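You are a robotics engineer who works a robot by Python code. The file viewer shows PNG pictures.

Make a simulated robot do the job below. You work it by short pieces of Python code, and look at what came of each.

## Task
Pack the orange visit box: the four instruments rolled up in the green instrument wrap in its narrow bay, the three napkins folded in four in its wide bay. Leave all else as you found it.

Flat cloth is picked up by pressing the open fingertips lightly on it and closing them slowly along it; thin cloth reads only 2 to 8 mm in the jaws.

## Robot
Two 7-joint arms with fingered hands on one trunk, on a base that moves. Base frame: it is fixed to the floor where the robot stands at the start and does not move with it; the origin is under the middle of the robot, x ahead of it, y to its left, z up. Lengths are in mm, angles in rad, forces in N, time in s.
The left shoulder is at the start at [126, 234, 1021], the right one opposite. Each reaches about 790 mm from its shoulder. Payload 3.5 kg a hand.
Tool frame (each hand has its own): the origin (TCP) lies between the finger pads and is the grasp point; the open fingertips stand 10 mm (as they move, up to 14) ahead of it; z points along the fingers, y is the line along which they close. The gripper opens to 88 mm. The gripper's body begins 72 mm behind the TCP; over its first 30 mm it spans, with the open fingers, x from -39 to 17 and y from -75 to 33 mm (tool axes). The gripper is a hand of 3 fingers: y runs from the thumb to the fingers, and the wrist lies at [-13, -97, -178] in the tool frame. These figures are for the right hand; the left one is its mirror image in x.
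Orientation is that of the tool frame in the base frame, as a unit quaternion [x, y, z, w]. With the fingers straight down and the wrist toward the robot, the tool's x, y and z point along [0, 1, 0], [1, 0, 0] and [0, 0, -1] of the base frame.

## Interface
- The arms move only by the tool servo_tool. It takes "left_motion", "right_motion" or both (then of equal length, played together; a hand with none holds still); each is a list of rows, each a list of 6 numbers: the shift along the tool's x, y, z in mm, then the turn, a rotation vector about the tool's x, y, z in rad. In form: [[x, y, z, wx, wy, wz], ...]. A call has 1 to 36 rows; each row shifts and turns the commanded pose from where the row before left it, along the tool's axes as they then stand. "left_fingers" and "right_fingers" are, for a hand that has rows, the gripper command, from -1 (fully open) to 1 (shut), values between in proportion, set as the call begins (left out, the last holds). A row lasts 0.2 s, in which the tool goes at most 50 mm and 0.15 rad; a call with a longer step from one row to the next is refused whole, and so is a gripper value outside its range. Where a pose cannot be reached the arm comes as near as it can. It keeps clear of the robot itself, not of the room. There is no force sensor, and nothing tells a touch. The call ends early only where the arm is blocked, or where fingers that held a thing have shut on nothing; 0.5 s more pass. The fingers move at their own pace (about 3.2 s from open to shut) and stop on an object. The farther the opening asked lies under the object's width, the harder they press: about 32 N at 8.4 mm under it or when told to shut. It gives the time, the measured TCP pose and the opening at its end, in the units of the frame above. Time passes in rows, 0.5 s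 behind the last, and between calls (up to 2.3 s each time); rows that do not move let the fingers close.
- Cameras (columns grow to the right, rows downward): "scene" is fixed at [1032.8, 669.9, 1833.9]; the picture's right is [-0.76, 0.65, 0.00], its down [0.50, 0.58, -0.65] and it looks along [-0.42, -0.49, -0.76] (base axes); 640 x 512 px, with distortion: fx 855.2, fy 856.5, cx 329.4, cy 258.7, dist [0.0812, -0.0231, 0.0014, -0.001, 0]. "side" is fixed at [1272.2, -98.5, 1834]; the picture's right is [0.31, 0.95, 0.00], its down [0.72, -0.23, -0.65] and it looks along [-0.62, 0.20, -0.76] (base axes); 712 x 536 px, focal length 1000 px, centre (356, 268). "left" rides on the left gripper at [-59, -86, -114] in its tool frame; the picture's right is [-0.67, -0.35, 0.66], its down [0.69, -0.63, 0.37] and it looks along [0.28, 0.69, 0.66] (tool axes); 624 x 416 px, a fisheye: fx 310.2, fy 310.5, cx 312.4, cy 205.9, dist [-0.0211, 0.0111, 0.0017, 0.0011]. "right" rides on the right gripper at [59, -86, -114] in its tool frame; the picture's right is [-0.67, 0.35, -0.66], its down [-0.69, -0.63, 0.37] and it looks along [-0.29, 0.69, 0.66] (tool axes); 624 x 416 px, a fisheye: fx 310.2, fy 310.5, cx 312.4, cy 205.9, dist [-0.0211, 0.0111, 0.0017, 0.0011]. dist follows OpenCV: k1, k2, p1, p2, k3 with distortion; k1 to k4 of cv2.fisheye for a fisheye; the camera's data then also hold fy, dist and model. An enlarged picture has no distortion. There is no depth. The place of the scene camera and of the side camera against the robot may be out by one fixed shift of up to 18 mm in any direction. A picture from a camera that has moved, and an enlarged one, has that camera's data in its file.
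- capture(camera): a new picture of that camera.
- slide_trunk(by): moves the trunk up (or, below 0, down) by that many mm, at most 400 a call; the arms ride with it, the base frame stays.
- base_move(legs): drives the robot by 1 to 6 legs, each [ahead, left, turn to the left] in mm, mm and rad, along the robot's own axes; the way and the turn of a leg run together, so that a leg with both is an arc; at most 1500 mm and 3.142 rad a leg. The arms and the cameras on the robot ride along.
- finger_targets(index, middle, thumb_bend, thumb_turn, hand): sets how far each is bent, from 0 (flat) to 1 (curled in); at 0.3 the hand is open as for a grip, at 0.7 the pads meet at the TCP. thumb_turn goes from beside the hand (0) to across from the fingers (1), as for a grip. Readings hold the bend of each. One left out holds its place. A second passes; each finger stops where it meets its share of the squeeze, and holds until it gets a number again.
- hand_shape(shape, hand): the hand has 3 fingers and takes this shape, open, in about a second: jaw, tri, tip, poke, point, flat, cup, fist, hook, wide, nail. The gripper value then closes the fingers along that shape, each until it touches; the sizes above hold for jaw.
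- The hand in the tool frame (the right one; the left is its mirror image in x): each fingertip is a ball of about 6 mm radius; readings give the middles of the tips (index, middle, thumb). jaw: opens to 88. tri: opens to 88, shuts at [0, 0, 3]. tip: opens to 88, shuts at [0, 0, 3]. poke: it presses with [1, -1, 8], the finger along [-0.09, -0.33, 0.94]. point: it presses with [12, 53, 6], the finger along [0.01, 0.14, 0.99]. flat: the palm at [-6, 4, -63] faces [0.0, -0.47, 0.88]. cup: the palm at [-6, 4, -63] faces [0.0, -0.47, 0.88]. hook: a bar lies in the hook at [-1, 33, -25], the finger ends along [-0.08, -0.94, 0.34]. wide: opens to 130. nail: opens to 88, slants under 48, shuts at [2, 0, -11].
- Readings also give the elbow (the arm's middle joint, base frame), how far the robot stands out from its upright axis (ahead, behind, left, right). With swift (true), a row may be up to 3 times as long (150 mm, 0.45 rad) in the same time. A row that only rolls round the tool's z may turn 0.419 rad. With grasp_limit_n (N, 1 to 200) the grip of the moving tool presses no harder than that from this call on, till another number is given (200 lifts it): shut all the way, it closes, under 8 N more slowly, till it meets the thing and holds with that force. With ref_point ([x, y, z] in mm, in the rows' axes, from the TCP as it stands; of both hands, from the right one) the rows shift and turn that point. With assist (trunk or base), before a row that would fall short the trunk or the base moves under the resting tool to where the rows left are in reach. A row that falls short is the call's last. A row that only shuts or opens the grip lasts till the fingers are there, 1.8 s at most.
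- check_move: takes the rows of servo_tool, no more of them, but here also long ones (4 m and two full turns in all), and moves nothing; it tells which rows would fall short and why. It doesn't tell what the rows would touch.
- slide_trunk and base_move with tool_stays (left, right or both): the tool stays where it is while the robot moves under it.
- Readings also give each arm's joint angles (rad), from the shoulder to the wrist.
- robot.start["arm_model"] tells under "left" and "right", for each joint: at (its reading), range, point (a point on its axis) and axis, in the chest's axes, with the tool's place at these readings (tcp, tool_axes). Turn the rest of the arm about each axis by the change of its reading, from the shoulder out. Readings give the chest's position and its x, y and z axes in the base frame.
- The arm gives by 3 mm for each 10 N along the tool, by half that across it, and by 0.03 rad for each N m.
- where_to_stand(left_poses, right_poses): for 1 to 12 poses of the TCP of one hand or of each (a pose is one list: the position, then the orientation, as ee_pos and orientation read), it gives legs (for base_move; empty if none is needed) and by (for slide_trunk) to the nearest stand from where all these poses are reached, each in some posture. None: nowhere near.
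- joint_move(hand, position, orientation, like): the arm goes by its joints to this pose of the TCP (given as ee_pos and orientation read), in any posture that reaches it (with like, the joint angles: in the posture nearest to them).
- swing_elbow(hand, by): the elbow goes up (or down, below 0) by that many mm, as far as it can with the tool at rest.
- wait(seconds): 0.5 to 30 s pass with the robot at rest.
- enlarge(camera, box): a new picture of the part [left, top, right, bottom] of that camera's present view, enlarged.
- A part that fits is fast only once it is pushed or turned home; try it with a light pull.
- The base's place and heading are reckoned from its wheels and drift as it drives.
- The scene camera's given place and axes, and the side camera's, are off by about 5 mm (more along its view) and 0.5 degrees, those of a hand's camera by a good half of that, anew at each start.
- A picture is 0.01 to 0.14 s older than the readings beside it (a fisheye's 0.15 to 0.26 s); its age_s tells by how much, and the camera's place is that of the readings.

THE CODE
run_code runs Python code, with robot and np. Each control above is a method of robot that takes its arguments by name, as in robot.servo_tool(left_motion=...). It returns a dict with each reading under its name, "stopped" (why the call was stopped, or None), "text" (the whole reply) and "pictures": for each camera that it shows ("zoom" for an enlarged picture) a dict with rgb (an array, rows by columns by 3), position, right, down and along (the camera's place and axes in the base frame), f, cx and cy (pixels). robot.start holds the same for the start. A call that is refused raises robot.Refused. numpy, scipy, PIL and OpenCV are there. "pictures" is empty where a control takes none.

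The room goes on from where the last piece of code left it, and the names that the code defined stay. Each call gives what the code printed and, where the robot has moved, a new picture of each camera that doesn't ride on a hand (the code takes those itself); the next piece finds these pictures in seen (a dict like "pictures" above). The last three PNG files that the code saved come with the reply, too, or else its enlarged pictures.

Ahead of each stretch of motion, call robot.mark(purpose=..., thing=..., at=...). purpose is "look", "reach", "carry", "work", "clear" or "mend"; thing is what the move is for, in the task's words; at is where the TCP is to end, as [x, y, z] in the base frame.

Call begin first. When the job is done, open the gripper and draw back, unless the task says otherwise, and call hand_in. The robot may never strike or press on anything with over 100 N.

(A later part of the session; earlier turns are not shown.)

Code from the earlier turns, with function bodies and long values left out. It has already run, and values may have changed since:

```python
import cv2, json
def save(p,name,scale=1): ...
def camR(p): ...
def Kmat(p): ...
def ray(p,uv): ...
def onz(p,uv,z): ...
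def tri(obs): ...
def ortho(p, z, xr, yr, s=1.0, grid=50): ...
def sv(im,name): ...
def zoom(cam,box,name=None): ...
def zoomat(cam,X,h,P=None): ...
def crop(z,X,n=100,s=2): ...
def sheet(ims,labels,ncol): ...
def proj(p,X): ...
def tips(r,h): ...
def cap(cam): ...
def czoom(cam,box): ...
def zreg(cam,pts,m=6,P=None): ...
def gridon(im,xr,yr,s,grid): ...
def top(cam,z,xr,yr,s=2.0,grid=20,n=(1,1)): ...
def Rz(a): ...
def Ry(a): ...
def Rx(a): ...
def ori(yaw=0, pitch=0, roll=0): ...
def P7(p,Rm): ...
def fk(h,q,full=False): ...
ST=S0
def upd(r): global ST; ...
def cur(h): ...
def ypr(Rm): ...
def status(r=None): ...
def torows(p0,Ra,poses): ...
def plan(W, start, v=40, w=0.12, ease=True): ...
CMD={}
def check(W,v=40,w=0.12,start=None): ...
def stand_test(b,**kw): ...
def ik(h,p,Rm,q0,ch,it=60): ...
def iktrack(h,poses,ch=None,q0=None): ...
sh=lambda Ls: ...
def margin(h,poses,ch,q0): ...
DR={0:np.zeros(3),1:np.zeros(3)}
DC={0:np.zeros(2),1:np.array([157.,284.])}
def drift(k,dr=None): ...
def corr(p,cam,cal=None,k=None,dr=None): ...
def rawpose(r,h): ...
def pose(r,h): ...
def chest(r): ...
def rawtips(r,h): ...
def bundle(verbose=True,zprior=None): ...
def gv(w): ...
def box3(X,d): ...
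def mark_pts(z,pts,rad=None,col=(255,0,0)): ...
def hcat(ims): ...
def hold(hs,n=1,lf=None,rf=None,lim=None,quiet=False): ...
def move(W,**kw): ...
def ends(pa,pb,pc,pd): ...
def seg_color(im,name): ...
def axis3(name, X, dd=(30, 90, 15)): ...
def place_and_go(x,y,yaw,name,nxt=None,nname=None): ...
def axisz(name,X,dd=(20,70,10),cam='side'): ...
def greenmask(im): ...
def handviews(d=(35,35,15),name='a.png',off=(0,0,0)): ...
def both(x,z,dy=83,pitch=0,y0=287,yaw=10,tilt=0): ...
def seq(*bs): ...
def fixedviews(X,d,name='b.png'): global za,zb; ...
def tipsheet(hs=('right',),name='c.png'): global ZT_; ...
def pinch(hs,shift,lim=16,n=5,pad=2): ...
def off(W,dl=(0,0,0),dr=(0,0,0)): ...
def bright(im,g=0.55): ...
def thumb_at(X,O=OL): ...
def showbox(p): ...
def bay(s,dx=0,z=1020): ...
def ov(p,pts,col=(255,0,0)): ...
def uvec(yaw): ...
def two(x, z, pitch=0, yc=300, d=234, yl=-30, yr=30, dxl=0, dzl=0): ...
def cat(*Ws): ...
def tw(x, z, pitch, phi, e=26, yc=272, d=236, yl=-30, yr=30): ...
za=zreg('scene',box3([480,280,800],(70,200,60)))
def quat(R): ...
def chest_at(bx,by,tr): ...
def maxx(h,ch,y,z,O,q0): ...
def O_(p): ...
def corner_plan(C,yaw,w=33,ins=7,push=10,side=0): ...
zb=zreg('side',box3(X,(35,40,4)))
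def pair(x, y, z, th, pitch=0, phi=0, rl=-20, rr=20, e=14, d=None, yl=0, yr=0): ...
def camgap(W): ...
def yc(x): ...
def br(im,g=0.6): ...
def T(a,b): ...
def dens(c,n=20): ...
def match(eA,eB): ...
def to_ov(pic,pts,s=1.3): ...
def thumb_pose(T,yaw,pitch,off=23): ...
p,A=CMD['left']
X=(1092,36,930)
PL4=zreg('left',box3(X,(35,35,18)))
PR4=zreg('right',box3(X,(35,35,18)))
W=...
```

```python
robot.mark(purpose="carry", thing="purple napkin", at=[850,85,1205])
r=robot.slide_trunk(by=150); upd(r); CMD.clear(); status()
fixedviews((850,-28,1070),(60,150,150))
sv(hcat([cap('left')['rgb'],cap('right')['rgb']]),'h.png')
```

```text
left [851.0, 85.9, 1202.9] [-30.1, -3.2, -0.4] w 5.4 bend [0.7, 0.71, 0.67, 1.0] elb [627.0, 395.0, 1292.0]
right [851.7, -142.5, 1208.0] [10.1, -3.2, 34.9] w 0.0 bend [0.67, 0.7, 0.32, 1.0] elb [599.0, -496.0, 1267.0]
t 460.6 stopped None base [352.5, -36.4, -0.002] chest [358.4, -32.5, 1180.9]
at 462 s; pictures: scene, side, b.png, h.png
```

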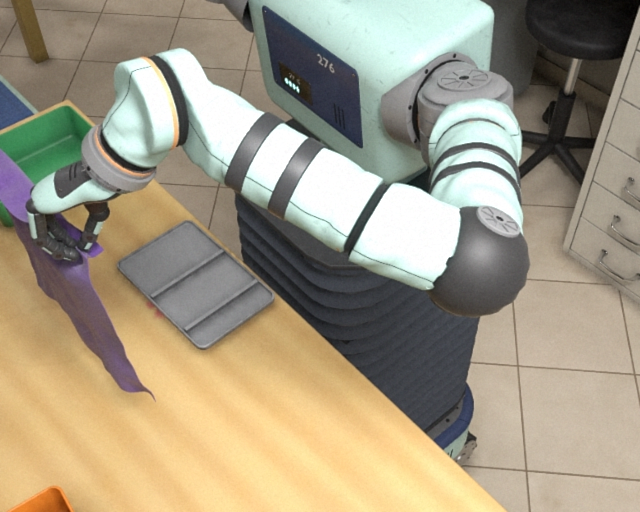

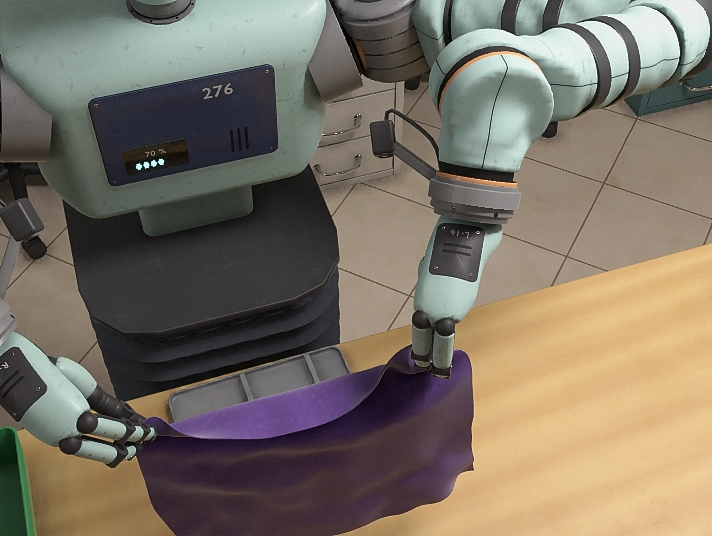

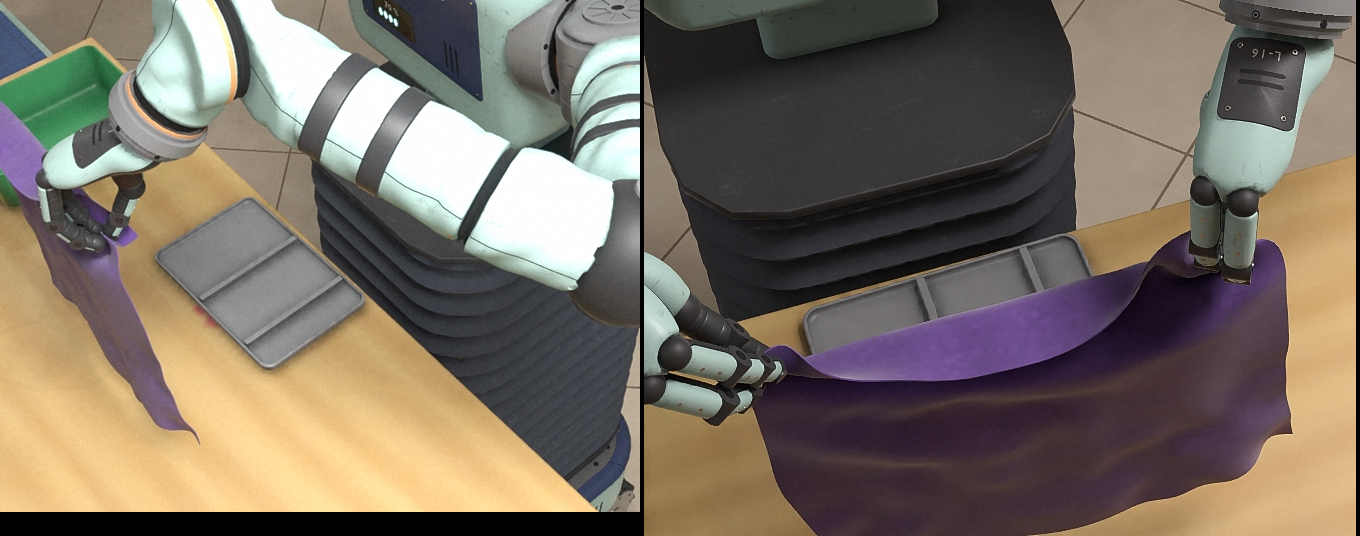

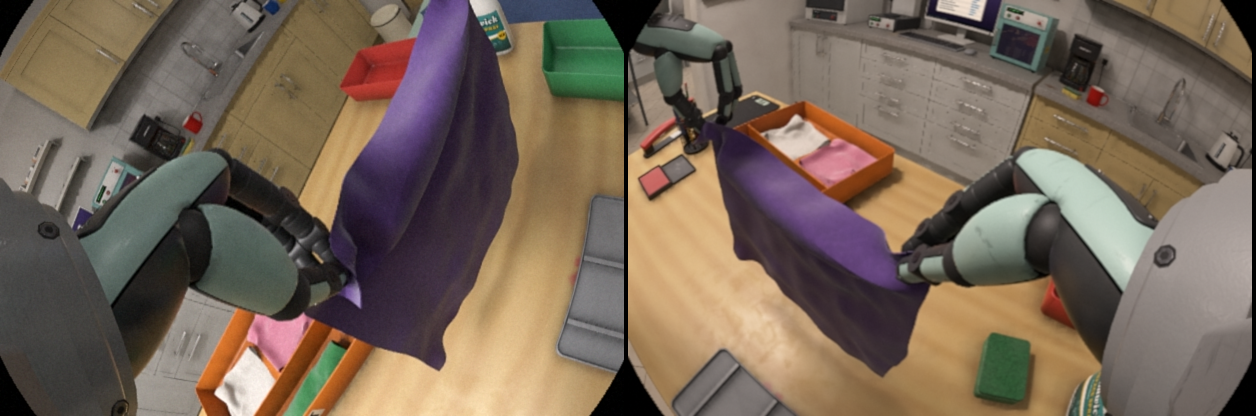

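```python
robot.mark(purpose="carry", thing="purple napkin", at=[850,325,1205])
r=robot.base_move(legs=[[0,240,0]]); CMD.clear(); KS=7; DC[7]=np.array([355.,205.]); DR[7]=DR[6].copy(); upd(r); status()
fixedviews((850,210,1070),(60,150,150))
sv(hcat([cap('left')['rgb'],cap('right')['rgb']]),'h.png')
```

```text
left [849.3, 326.5, 1204.3] [-30.2, -3.2, -0.2] w 5.4 bend [0.7, 0.71, 0.67, 1.0] elb [628.0, 634.0, 1293.0]
right [849.1, 98.3, 1210.0] [10.1, -3.1, 34.9] w 0.0 bend [0.67, 0.7, 0.32, 1.0] elb [598.0, -257.0, 1268.0]
t 464.4 stopped None base [352.4, 206.3, -0.001] chest [357.0, 208.9, 1181.2]
at 466 s; pictures: scene, side, b.png, h.png
```

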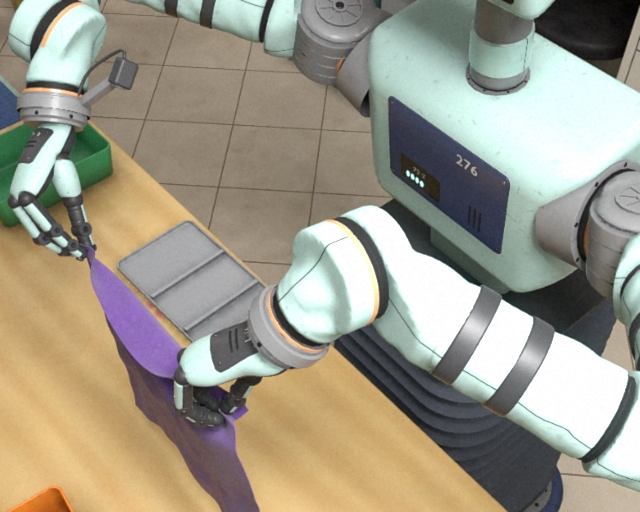

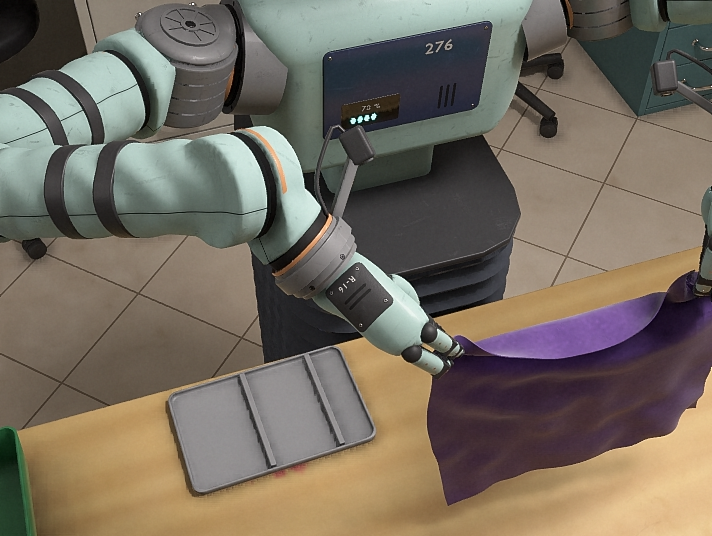

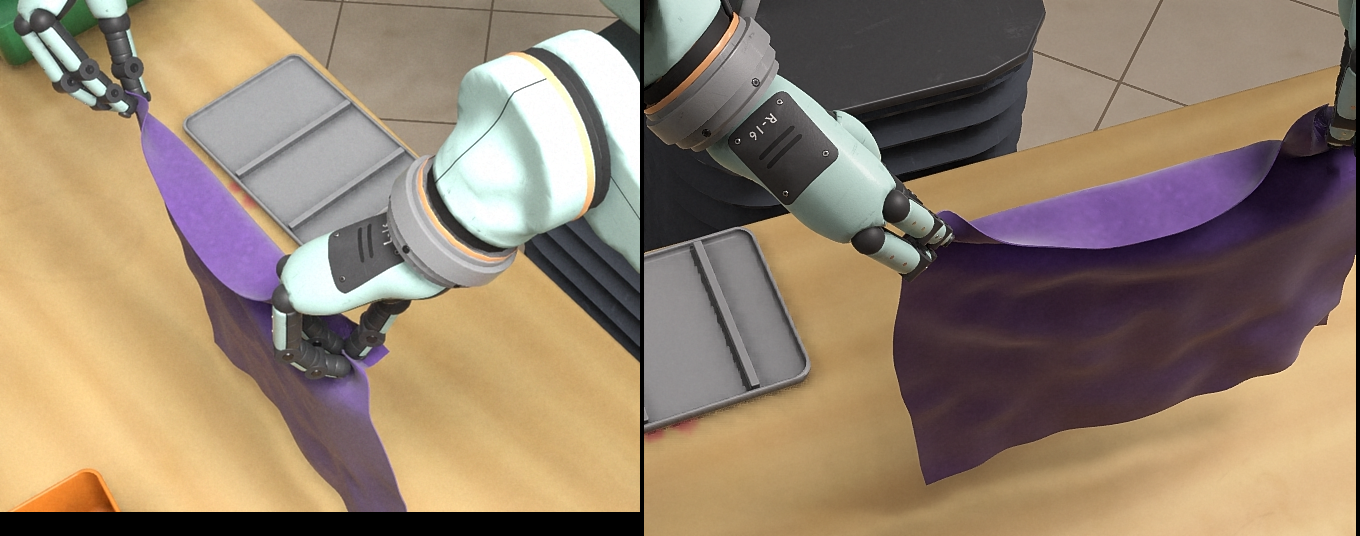

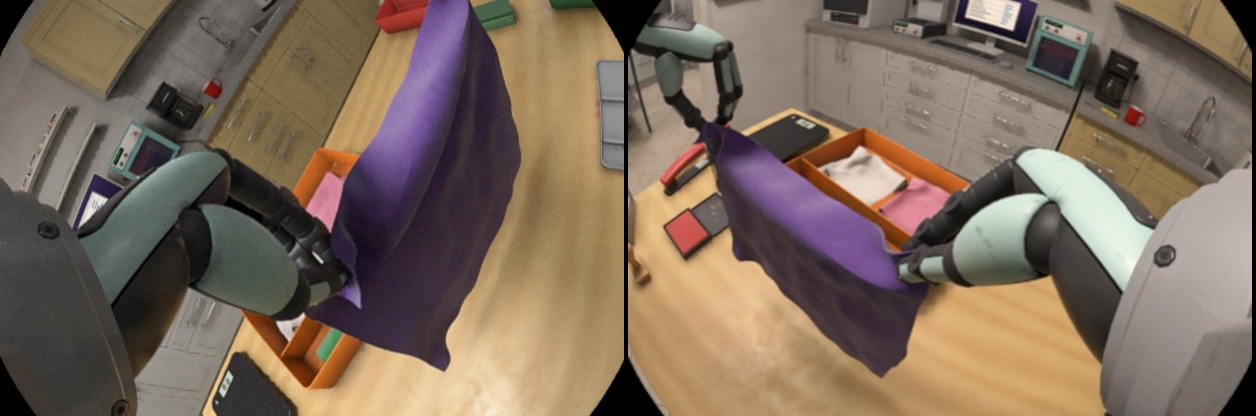

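```python
L_=cap('left'); R_=cap('right')
zl1=zreg('left',box3((850,90,955),(30,30,30))); zr1=zreg('right',box3((850,90,955),(30,30,30))); zs1=zreg('side',box3((850,90,955),(30,30,30)))
zl2=zreg('left',box3((850,345,955),(30,30,30))); zr2=zreg('right',box3((850,345,955),(30,30,30))); zs2=zreg('side',box3((850,345,955),(30,30,30)))
f=lambda p: cv2.resize(br(p['rgb']),None,fx=0.66,fy=0.66,interpolation=cv2.INTER_AREA)
sv(hcat([f(zl1),f(zr1),f(zs1)]),'a.png'); sv(hcat([f(zl2),f(zr2),f(zs2)]),'b.png')
print([f(p).shape for p in (zl1,zr1,zs1,zl2,zr2,zs2)])
z1=zreg('left',box3((850,320,1200),(30,35,20))); z2=zreg('right',box3((850,105,1205),(30,35,20))); sv(hcat([br(z1['rgb']),br(z2['rgb'])]),'c.png')
```

```text
[(412, 412, 3), (412, 412, 3), (354, 470, 3), (412, 412, 3), (412, 412, 3), (354, 470, 3)]
at 471 s; pictures: a.png, b.png, c.png
```

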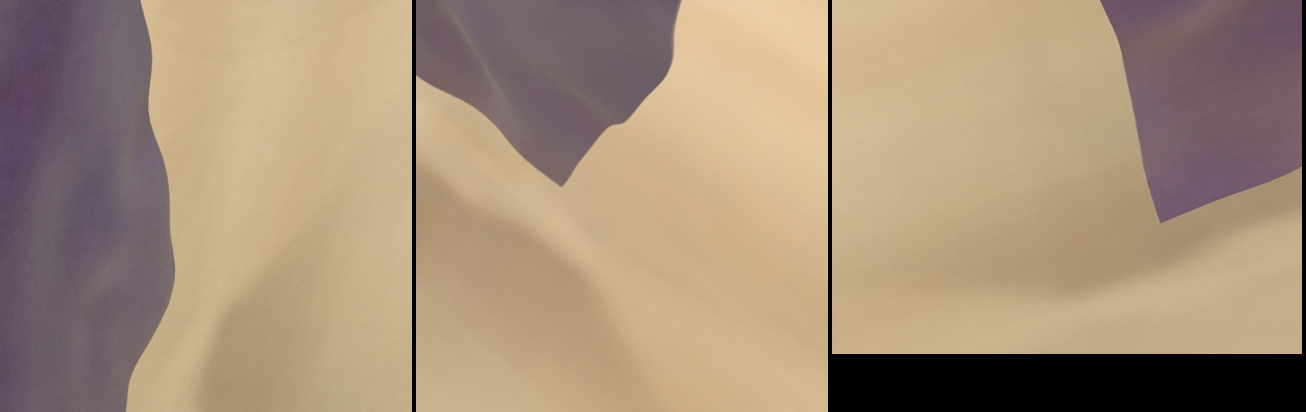

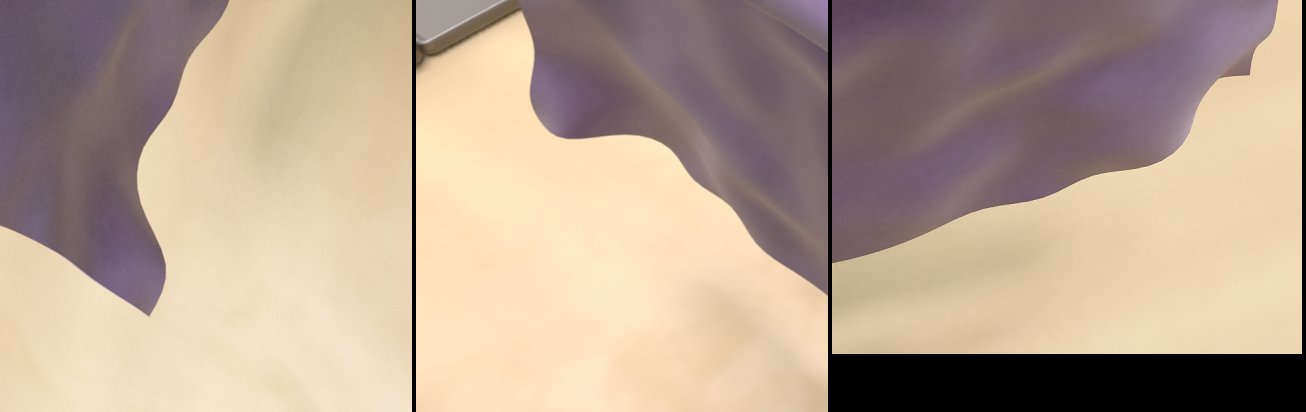

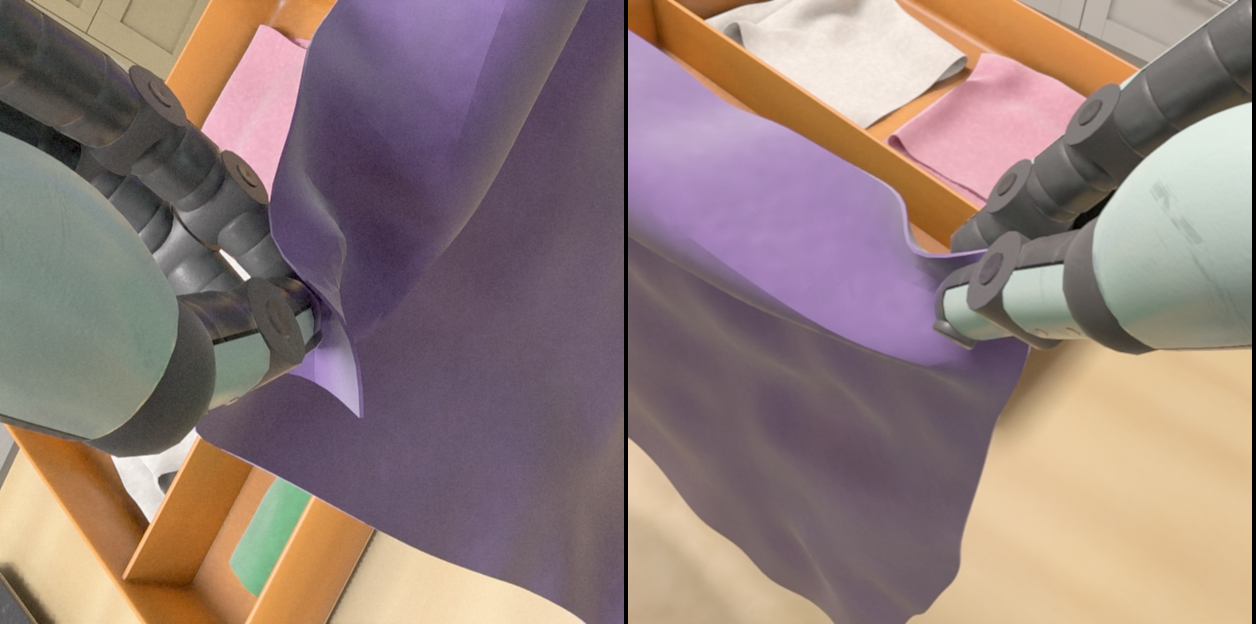

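```python
s=0.66
BR=tri([(zr1,((562-416)/s,186/s)),(zs1,((1160-832)/s,222/s))]); BL=tri([(zl2,(150/s,316/s)),(zs2,((1250-832)/s,75/s))])
print(BR,BL, np.linalg.norm(BR[0]-BL[0]))
for h in('left','right'): print(h,np.round(np.mean(tips(ST,h),0),1), np.round(tips(ST,h),0))
```

```text
(array([848.88, 114.05, 949.92]), [0.1, 0.1]) (array([839.19, 383.96, 979.11]), [0.8, 0.8]) 271.66040842153245
left [ 851.8  326.6 1202.3] [[ 852.  320. 1203.]
 [ 858.  332. 1201.]
 [ 845.  328. 1203.]]
right [ 849.8  100.8 1206.4] [[ 853.  106. 1209.]
 [ 852.   95. 1202.]
 [ 844.  102. 1208.]]
at 471 s; pictures: none, as the robot has not moved
```

```python
def tp(x,z,pitch,phi,e=30,yc=235,d=224,yl=-30,yr=10,rr=35,rl=0):
    # mid point of pinches; left is e further down the cloth
    R=Ry(np.radians(pitch)); f=np.radians(phi); c=np.array([np.sin(f),0,-np.cos(f)]); M=np.array([x,yc,z],float)
    return dict(left=[(M+[0,d/2,0]+c*e/2,R@ori(yl,0,rl))],right=[(M-[0,d/2,0]-c*e/2,R@ori(yr,0,rr))])
Wa=cat(tp(800,1196,-3,0,e=18,yc=225,d=226),tp(748,1182,-4,0))
Wb=cat(tp(748,1160,-4,0),tp(775,1130,-5,-5),tp(868,1072,-7,-25),tp(950,1018,-8,-38))
move(cat(Wa,Wb),chk=True)
for h in Wa: iktrack(h,cat(Wa,Wb)[h])
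```

```text
11 rows; every row is in reach
left fingertips at the last pose, as now bent (base frame): [[941.0, 341.0, 1005.0], [947.0, 352.0, 1005.0], [933.0, 349.0, 1005.0]]
right fingertips at the last pose, as now bent (base frame): [[960.0, 130.0, 1030.0], [959.0, 119.0, 1022.0], [951.0, 126.0, 1027.0]]
left [800.0, 338.0, 1187.0] [-30.0, -2.6, 1.5] [1.76, 1.31, -1.07, 2.11, 1.98, -1.49, 1.2] err 0.0 elb [606.0, 656.0, 1297.0]
left [748.0, 347.0, 1167.0] [-30.1, -3.5, 2.0] [1.74, 1.43, -1.04, 2.35, 1.95, -1.45, 1.32] err 0.0 elb [576.0, 678.0, 1297.0]
left [748.0, 347.0, 1145.0] [-30.1, -3.5, 2.0] [1.68, 1.42, -1.04, 2.39, 1.87, -1.43, 1.34] err 0.0 elb [579.0, 681.0, 1286.0]
left [774.0, 347.0, 1115.0] [-30.1, -4.3, 2.5] [1.56, 1.37, -1.06, 2.35, 1.72, -1.38, 1.32] err 0.0 elb [592.0, 679.0, 1264.0]
left [862.0, 347.0, 1058.0] [-30.2, -6.1, 3.5] [1.4, 1.2, -1.1, 2.07, 1.46, -1.25, 1.12] err 0.0 elb [627.0, 659.0, 1213.0]
left [941.0, 347.0, 1006.0] [-30.2, -6.9, 4.0] [1.32, 1.02, -1.11, 1.73, 1.35, -1.1, 0.88] err 0.0 elb [656.0, 627.0, 1170.0]
right [800.0, 112.0, 1205.0] [10.0, -3.0, 34.5] [1.69, 1.41, -1.08, 2.15, -1.8, 1.04, -2.12] err 0.0 elb [583.0, -264.0, 1287.0]
right [748.0, 123.0, 1197.0] [10.0, -3.9, 34.3] [1.73, 1.48, -1.09, 2.35, -1.88, 1.03, -1.91] err 0.0 elb [564.0, -273.0, 1297.0]
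right [748.0, 123.0, 1175.0] [10.0, -3.9, 34.3] [1.7, 1.48, -1.13, 2.39, -1.95, 0.98, -1.86] err 0.0 elb [565.0, -274.0, 1291.0]
right [776.0, 123.0, 1145.0] [10.0, -4.9, 34.1] [1.67, 1.43, -1.23, 2.34, -2.06, 0.88, -1.83] err 0.0 elb [578.0, -270.0, 1281.0]
right [874.0, 123.0, 1086.0] [10.1, -6.9, 33.8] [1.62, 1.25, -1.43, 2.0, -2.1, 0.64, -1.91] err 0.0 elb [624.0, -241.0, 1256.0]
right [959.0, 123.0, 1030.0] [10.1, -7.9, 33.6] [1.63, 1.04, -1.62, 1.61, -1.82, 0.38, -2.13] err 0.0 elb [666.0, -196.0, 1237.0]
at 474 s; pictures: scene, side
```

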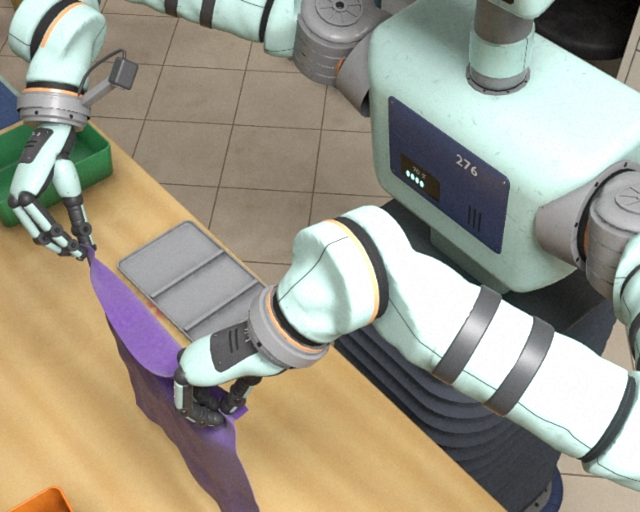

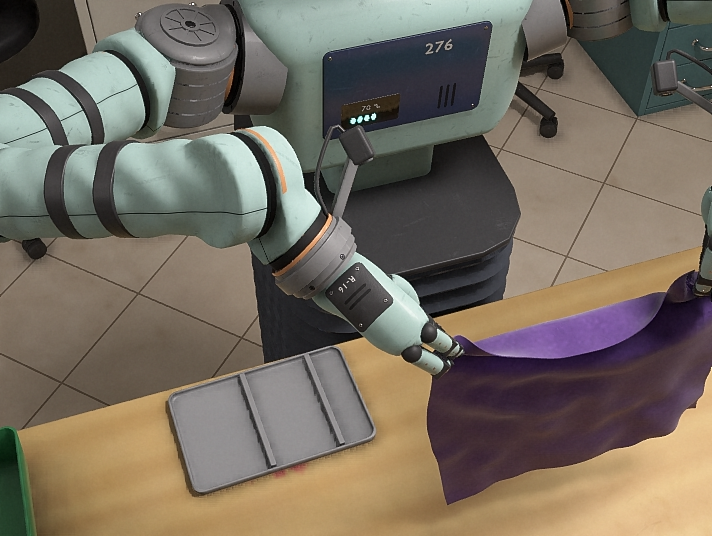

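```python
Wa=cat(tp(800,1196,-3,0,e=18,yc=225,d=226),tp(746,1176,-4,0))
robot.mark(purpose="work", thing="purple napkin (first fold)", at=[746,235,1176])
move(Wa,v=25)
fixedviews((750,240,1050),(60,150,150))
sv(hcat([cap('left')['rgb'],cap('right')['rgb']]),'h.png')
```

```text
left 6 rows -> [745.8, 345.1, 1161.4] [-29.9, -3.5, 1.9] err [-0.2, -1.9, 0.4] w 5.4 bend [0.7, 0.71, 0.67, 1.0] elb [572.0, 680.0, 1296.0]
right 6 rows -> [745.2, 120.6, 1191.2] [10.1, -3.9, 34.3] err [-0.8, -2.4, 0.2] w 0.0 bend [0.67, 0.7, 0.32, 1.0] elb [568.0, -275.0, 1278.0]
["left joints allow a turn about the tool's z of: [1.571, -1.92]", "right joints allow a turn about the tool's z of: [5.411, -0.698]"]
at 477 s; pictures: scene, side, b.png, h.png
```

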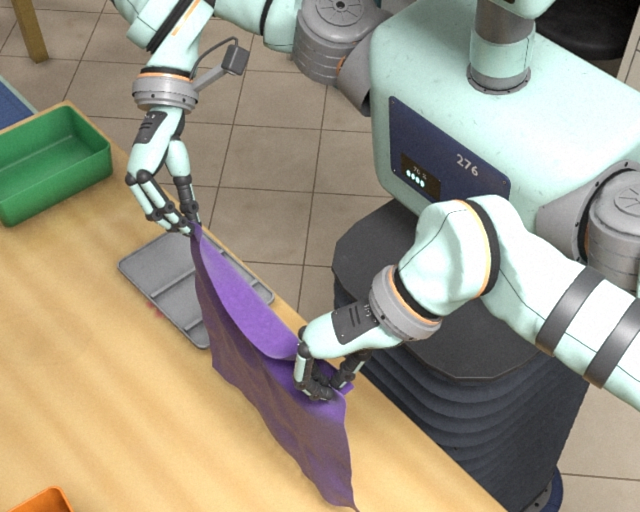

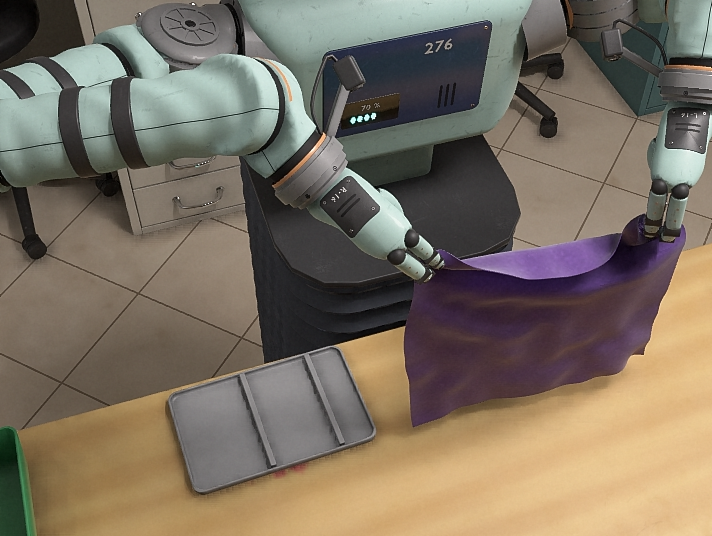

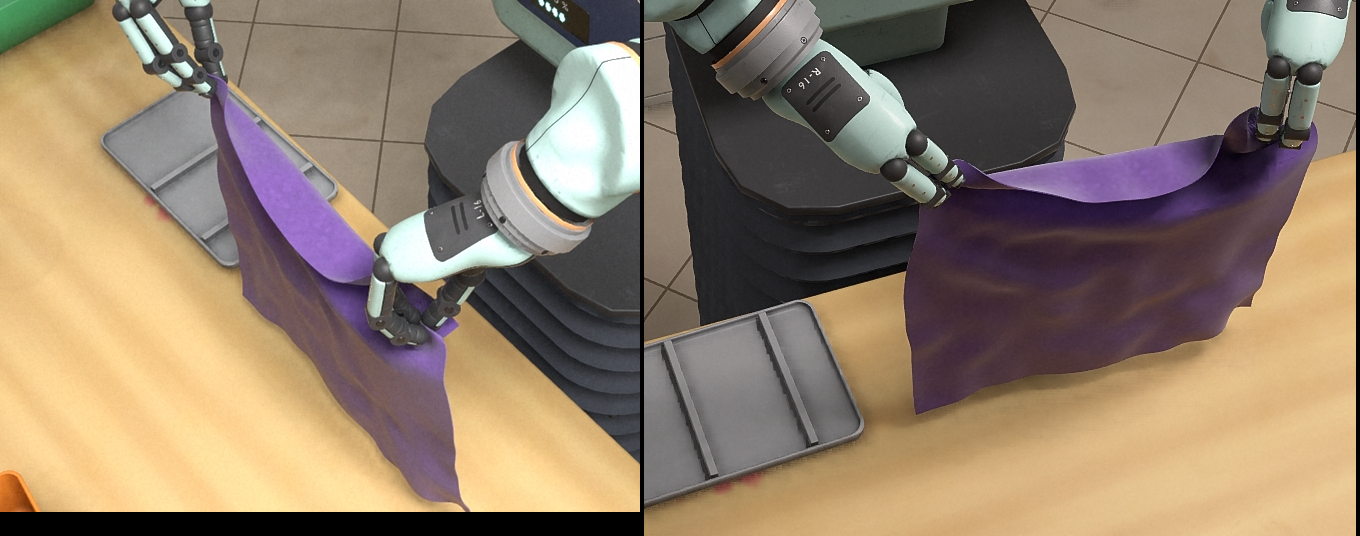

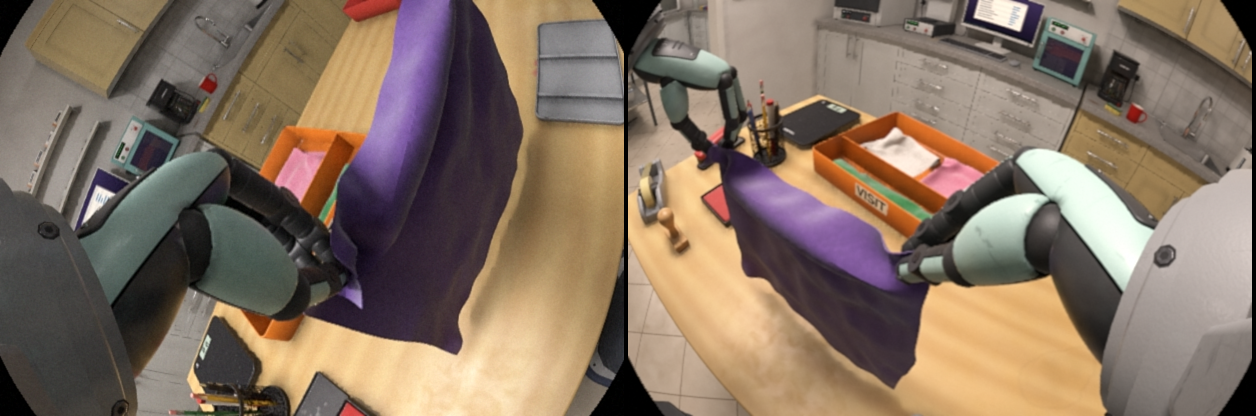

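```python
Wb=cat(tp(754,1158,-4,0),tp(788,1128,-5,-5),tp(870,1072,-7,-25),tp(948,1018,-8,-38))
move(Wb,v=22,usecmd=True)
fixedviews((860,240,950),(110,160,60))
sv(hcat([cap('left')['rgb'],cap('right')['rgb']]),'h.png')
```

```text
left 14 rows -> [939.5, 346.5, 1006.9] [-30.3, -6.9, 4.5] err [0.8, -0.5, 0.7] w 5.4 bend [0.7, 0.71, 0.67, 1.0] elb [651.0, 631.0, 1178.0]
right 14 rows -> [956.9, 120.2, 1029.8] [9.8, -8.1, 33.8] err [-0.3, -2.8, -0.0] w 0.0 bend [0.67, 0.7, 0.32, 1.0] elb [654.0, -212.0, 1171.0]
["left joints allow a turn about the tool's z of: [2.094, -1.571]", "right joints allow a turn about the tool's z of: [2.269, -0.175]"]
at 485 s; pictures: scene, side, b.png, h.png
```

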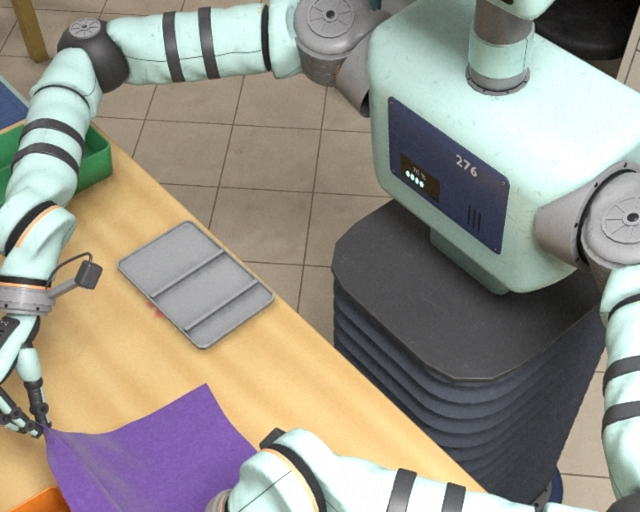

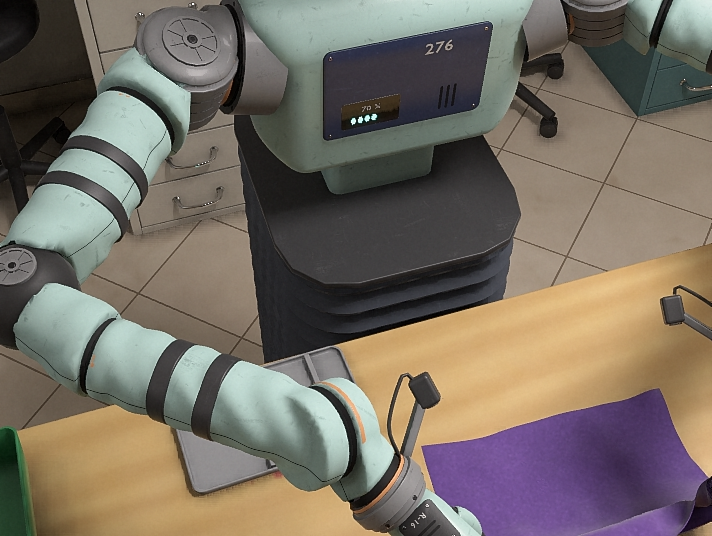

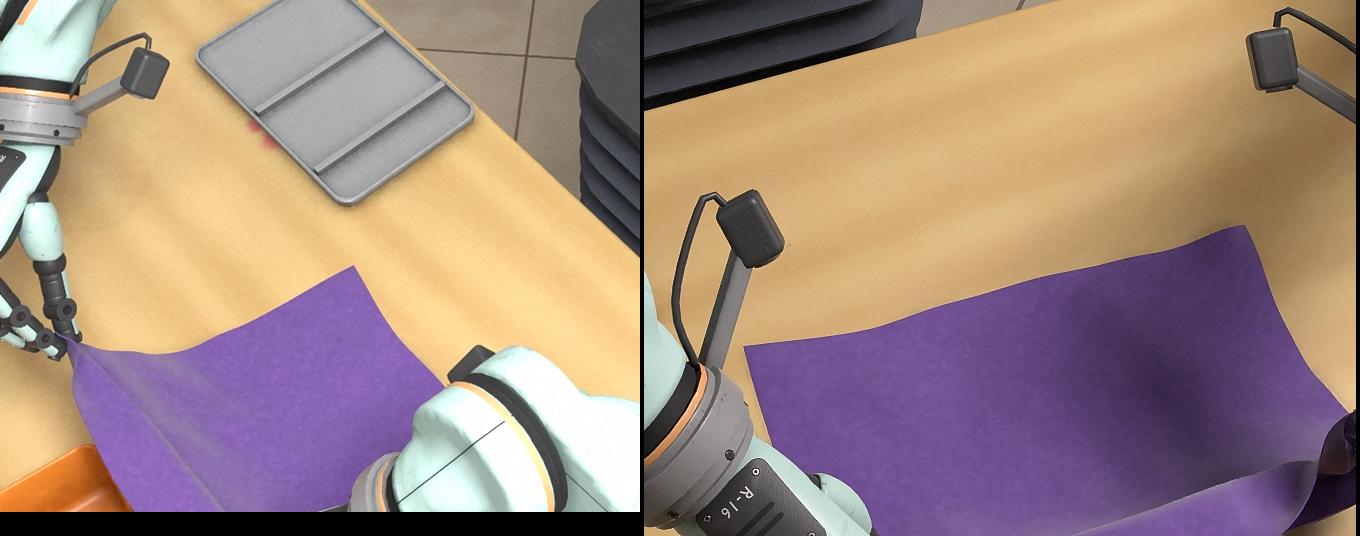

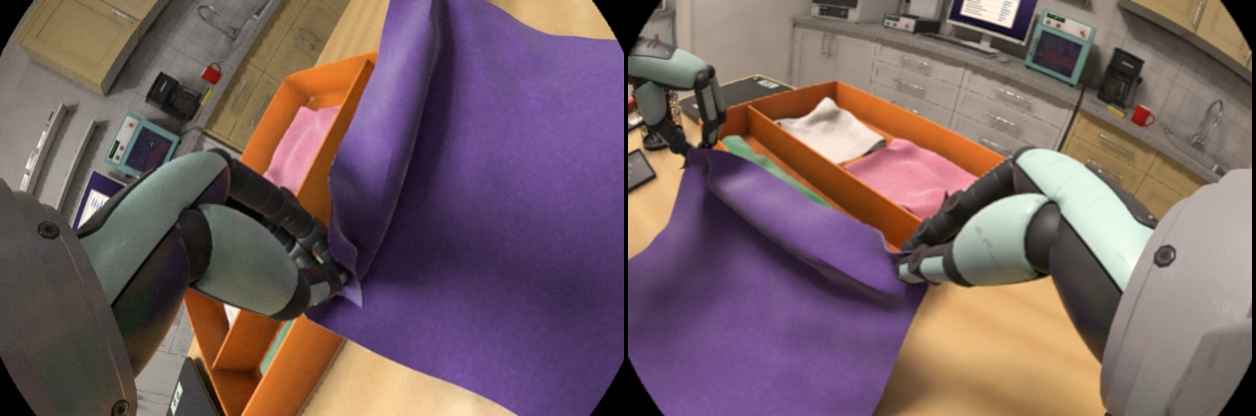

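```python
cR=onz(zb,(744-644,347),912); cL=onz(zb,(1245-644,226),912); print(cR,cL,onz(za,(353,266),912), tri([(zb,(744-644,347)),(za,(353,266))]))
a=top('side',912,(750,950),(80,410),2.5,20); sv(a,'t.png')
```

```text
[[759.13 122.01 912.  ]] [[771.18 395.91 912.  ]] [[759.35 123.45 912.  ]] (array([758.63, 122.42, 910.5 ]), [0.3, 0.3])
at 487 s; pictures: t.png
```

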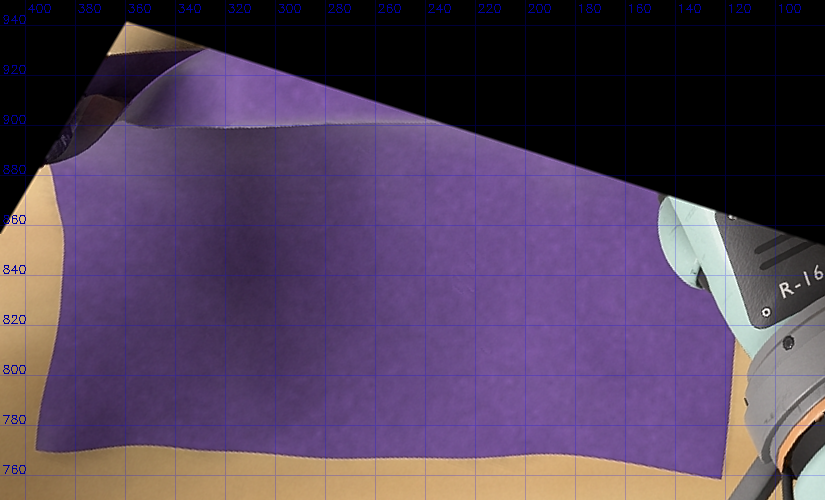

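```python
def two_(l,ol,r,orr): return dict(left=[(np.array(l,float),ol)],right=[(np.array(r,float),orr)])
Wf=cat(two_((925,349,1004),ori(-30,-6,3),(932,124,1032),ori(10,-6,34)),
       two_((895,352,1001),ori(-30,-4,2),(888,127,1030),ori(12,-4,35)),
       two_((855,356,985),ori(-32,-2,1),(833,131,1003),ori(15,-2,36)),
       two_((826,359,958),ori(-35,0,0),(795,134,968),ori(18,0,38)),
       two_((812,360,938),ori(-38,0,0),(778,136,940),ori(20,0,40)))
move(Wf,chk=True,usecmd=True)
ql=iktrack('left',Wf['left']); qr=iktrack('right',Wf['right'])
print('second fold')
iktrack('left',[(np.array([850,300,972.]),ori(-70,0)),(np.array([872,246,919.]),ori(-94,-0.8)),(np.array([874,246,965.]),ori(-96,0,-12))],q0=ql)
iktrack('right',[(np.array([760,170,990.]),ori(-20,0,35)),(np.array([735,215,992.]),ori(-60,0,32)),(np.array([722,232,990.]),ori(-85,0,30)),(np.array([755,256,982.]),ori(-92,0,30)),(np.array([790,254,949.]),ori(-94,0,30))],q0=qr)
print([ (j['range']) for j in robot.start['arm_model']['right']['joints']] if 'joints' in robot.start['arm_model']['right'] else robot.start['arm_model']['right'].keys())
```

```text
7 rows; every row is in reach
left fingertips at the last pose, as now bent (base frame): [[811.0, 353.0, 936.0], [819.0, 364.0, 935.0], [805.0, 362.0, 937.0]]
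right fingertips at the last pose, as now bent (base frame): [[778.0, 144.0, 940.0], [777.0, 134.0, 931.0], [769.0, 138.0, 938.0]]
left [925.0, 349.0, 1004.0] [-30.0, -6.0, 3.0] [1.31, 1.06, -1.13, 1.79, 1.37, -1.09, 0.91] err 0.0 elb [649.0, 635.0, 1176.0]
left [895.0, 352.0, 1001.0] [-30.0, -4.0, 2.0] [1.29, 1.11, -1.12, 1.9, 1.39, -1.14, 0.98] err 0.0 elb [638.0, 647.0, 1179.0]
left [855.0, 356.0, 985.0] [-32.0, -2.0, 1.0] [1.24, 1.17, -1.12, 2.04, 1.38, -1.14, 1.01] err 0.0 elb [622.0, 663.0, 1176.0]
left [826.0, 359.0, 958.0] [-35.0, 0.0, 0.0] [1.16, 1.2, -1.12, 2.1, 1.36, -1.11, 0.98] err 0.0 elb [610.0, 672.0, 1164.0]
left [812.0, 360.0, 938.0] [-38.0, 0.0, 0.0] [1.09, 1.2, -1.12, 2.13, 1.31, -1.06, 0.92] err 0.0 elb [602.0, 677.0, 1152.0]
right [932.0, 124.0, 1032.0] [10.0, -6.0, 34.0] [1.51, 1.08, -1.43, 1.73, -1.99, 0.54, -2.09] err 0.0 elb [656.0, -216.0, 1216.0]
right [888.0, 127.0, 1030.0] [12.0, -4.0, 35.0] [1.56, 1.16, -1.51, 1.89, -2.03, 0.51, -1.96] err 0.0 elb [643.0, -229.0, 1233.0]
right [833.0, 131.0, 1003.0] [15.0, -2.0, 36.0] [1.44, 1.21, -1.45, 2.06, -2.2, 0.54, -1.86] err 0.0 elb [628.0, -248.0, 1211.0]
right [795.0, 134.0, 968.0] [18.0, 0.0, 38.0] [1.25, 1.2, -1.35, 2.13, -2.26, 0.55, -1.9] err 0.0 elb [617.0, -258.0, 1174.0]
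right [778.0, 136.0, 940.0] [20.0, 0.0, 40.0] [1.09, 1.17, -1.27, 2.13, -2.28, 0.53, -1.98] err 0.0 elb [606.0, -263.0, 1140.0]
second fold
left [850.0, 300.0, 972.0] [-70.0, 0.0, 0.0] [1.25, 0.99, -1.08, 1.77, 1.9, -1.11, 0.05] err 0.0 elb [655.0, 624.0, 1152.0]
left [872.0, 246.0, 919.0] [-94.0, -0.8, 0.0] [1.14, 0.6, -0.89, 1.35, 2.05, -1.45, -0.45] err 0.0 elb [681.0, 539.0, 1078.0]
left [874.0, 246.0, 965.0] [-96.0, 0.0, -12.0] [1.21, 0.45, -0.66, 1.11, 2.24, -1.92, -0.24] err 0.0 elb [696.0, 492.0, 1085.0]
right [760.0, 170.0, 990.0] [-20.0, 0.0, 35.0] [2.17, 0.73, -2.18, 2.44, -2.86, 1.32, -0.31] err 30.5 elb [677.0, -82.0, 1349.0]
right [735.0, 215.0, 992.0] [-60.0, 0.0, 32.0] [2.36, 0.22, -1.98, 2.13, -2.23, 1.61, -0.04] err 0.0 elb [649.0, 82.0, 1366.0]
right [722.0, 232.0, 990.0] [-85.0, 0.0, 30.0] [2.31, 0.09, -1.89, 1.82, -1.94, 1.84, -0.08] err 0.0 elb [648.0, 116.0, 1338.0]
right [755.0, 256.0, 982.0] [-92.0, 0.0, 30.0] [2.26, 0.0, -1.92, 1.55, -1.92, 1.92, -0.2] err 0.0 elb [650.0, 133.0, 1311.0]
right [790.0, 254.0, 949.0] [-94.0, 0.0, 30.0] [2.13, -0.04, -1.98, 1.39, -1.98, 1.92, -0.26] err 0.0 elb [664.0, 133.0, 1273.0]
dict_keys(['at', 'range', 'point', 'axis', 'slides', 'tcp', 'tool_axes'])
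at 490 s; pictures: scene, side
```

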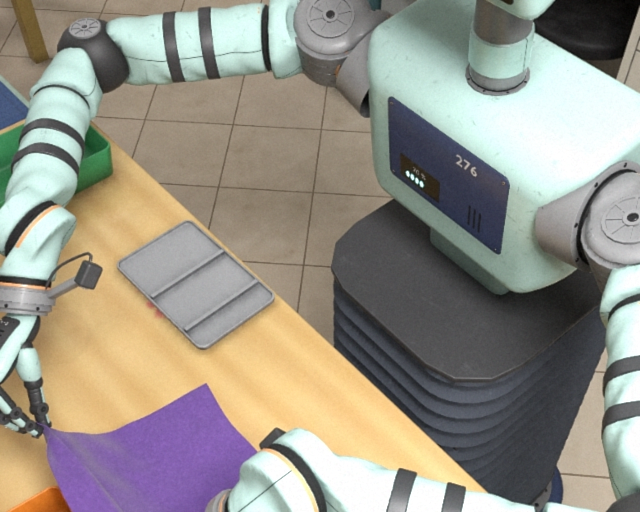

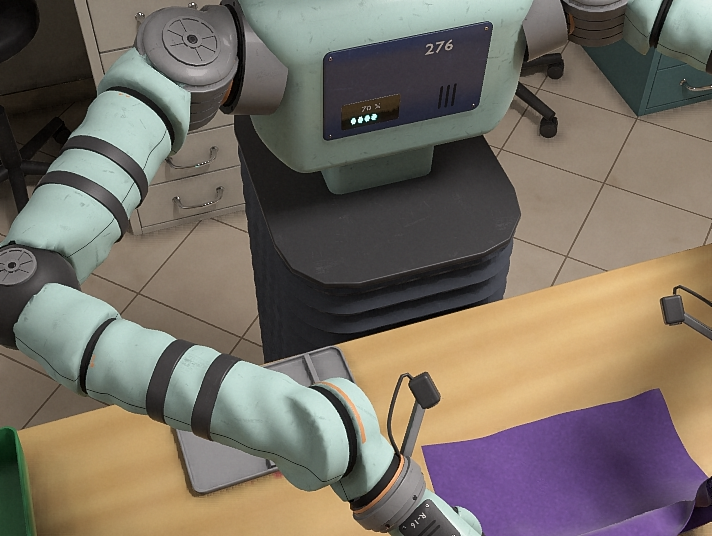

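```python
robot.mark(purpose="work", thing="purple napkin (first fold)", at=[812,360,938])
move(Wf,v=20,usecmd=True)
fixedviews((830,255,925),(90,160,20))
sv(hcat([cap('left')['rgb'],cap('right')['rgb']]),'h.png')
a=top('side',914,(730,950),(80,410),2.5,20); sv(a,'t.png')
```

```text
left 12 rows -> [812.9, 359.1, 938.7] [-37.8, 0.2, 0.2] err [0.9, -0.9, 0.7] w 5.4 bend [0.7, 0.71, 0.67, 1.0] elb [602.0, 678.0, 1163.0]
right 12 rows -> [777.8, 133.8, 940.4] [20.1, 0.1, 40.0] err [-0.2, -2.2, 0.4] w 0.0 bend [0.67, 0.7, 0.32, 1.0] elb [595.0, -265.0, 1132.0]
["left joints allow a turn about the tool's z of: [2.269, -1.396]", "right joints allow a turn about the tool's z of: [6.283, -0.175]"]
at 495 s; pictures: scene, side, b.png, h.png, t.png
```

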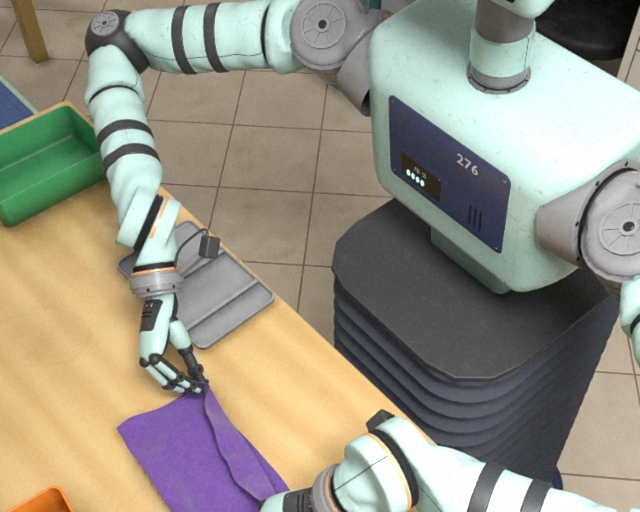

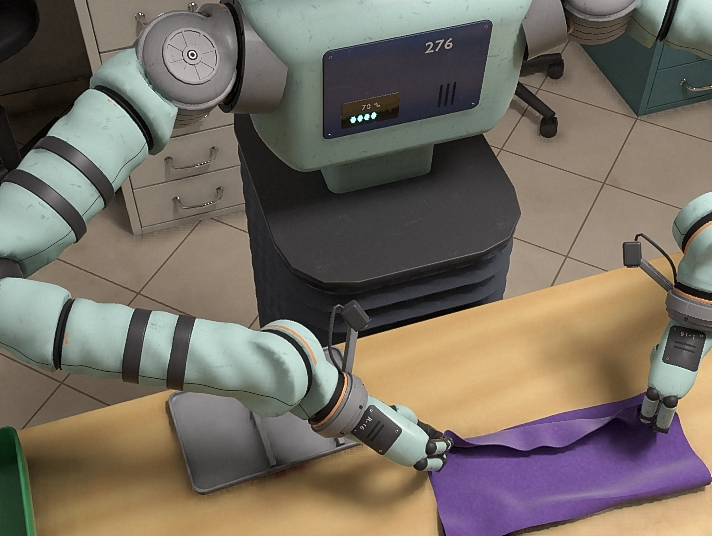

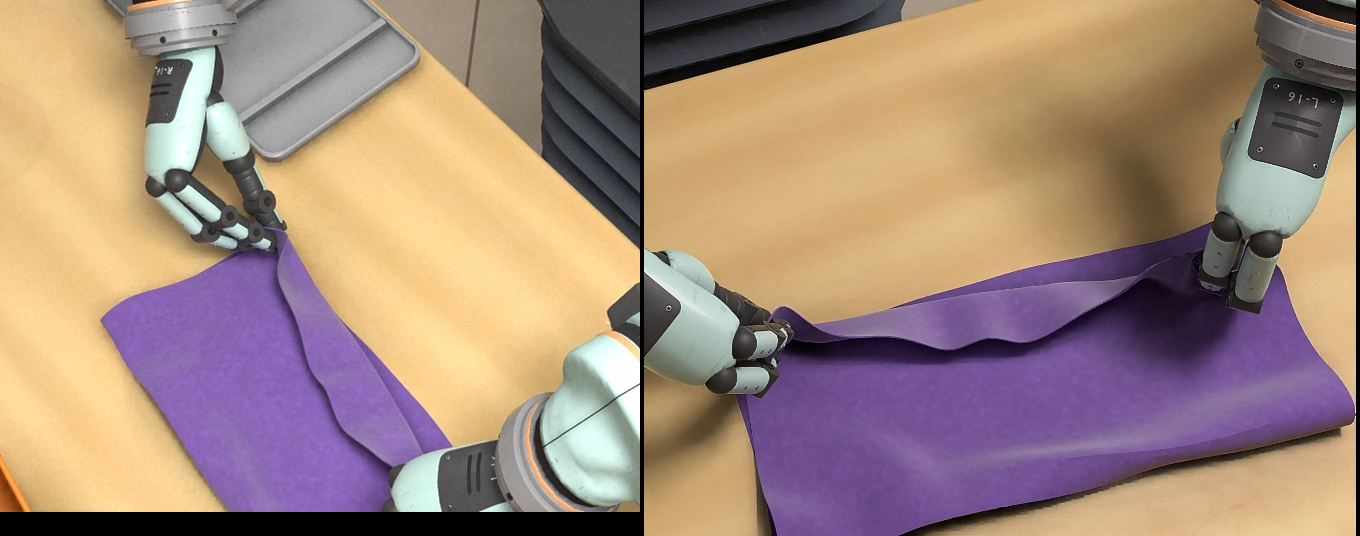

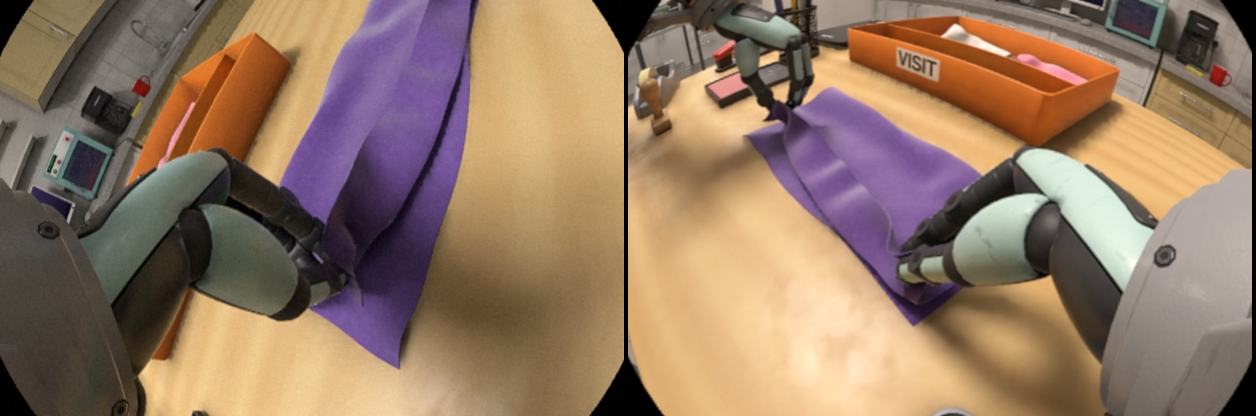

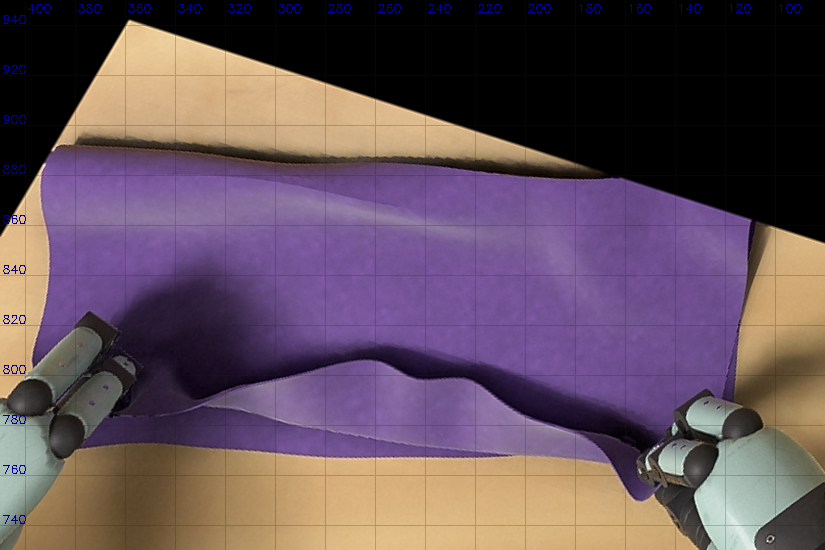

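```python
a=top('scene',916,(730,950),(80,410),2.5,20); b=top('right',916,(730,950),(80,410),2.5,20,(2,3)); c=top('left',916,(730,950),(80,410),2.5,20,(2,3))
sv(a,'a.png'); sv(b,'b.png'); sv(c,'c.png')
```

```text
at 500 s; pictures: a.png, b.png, c.png
```

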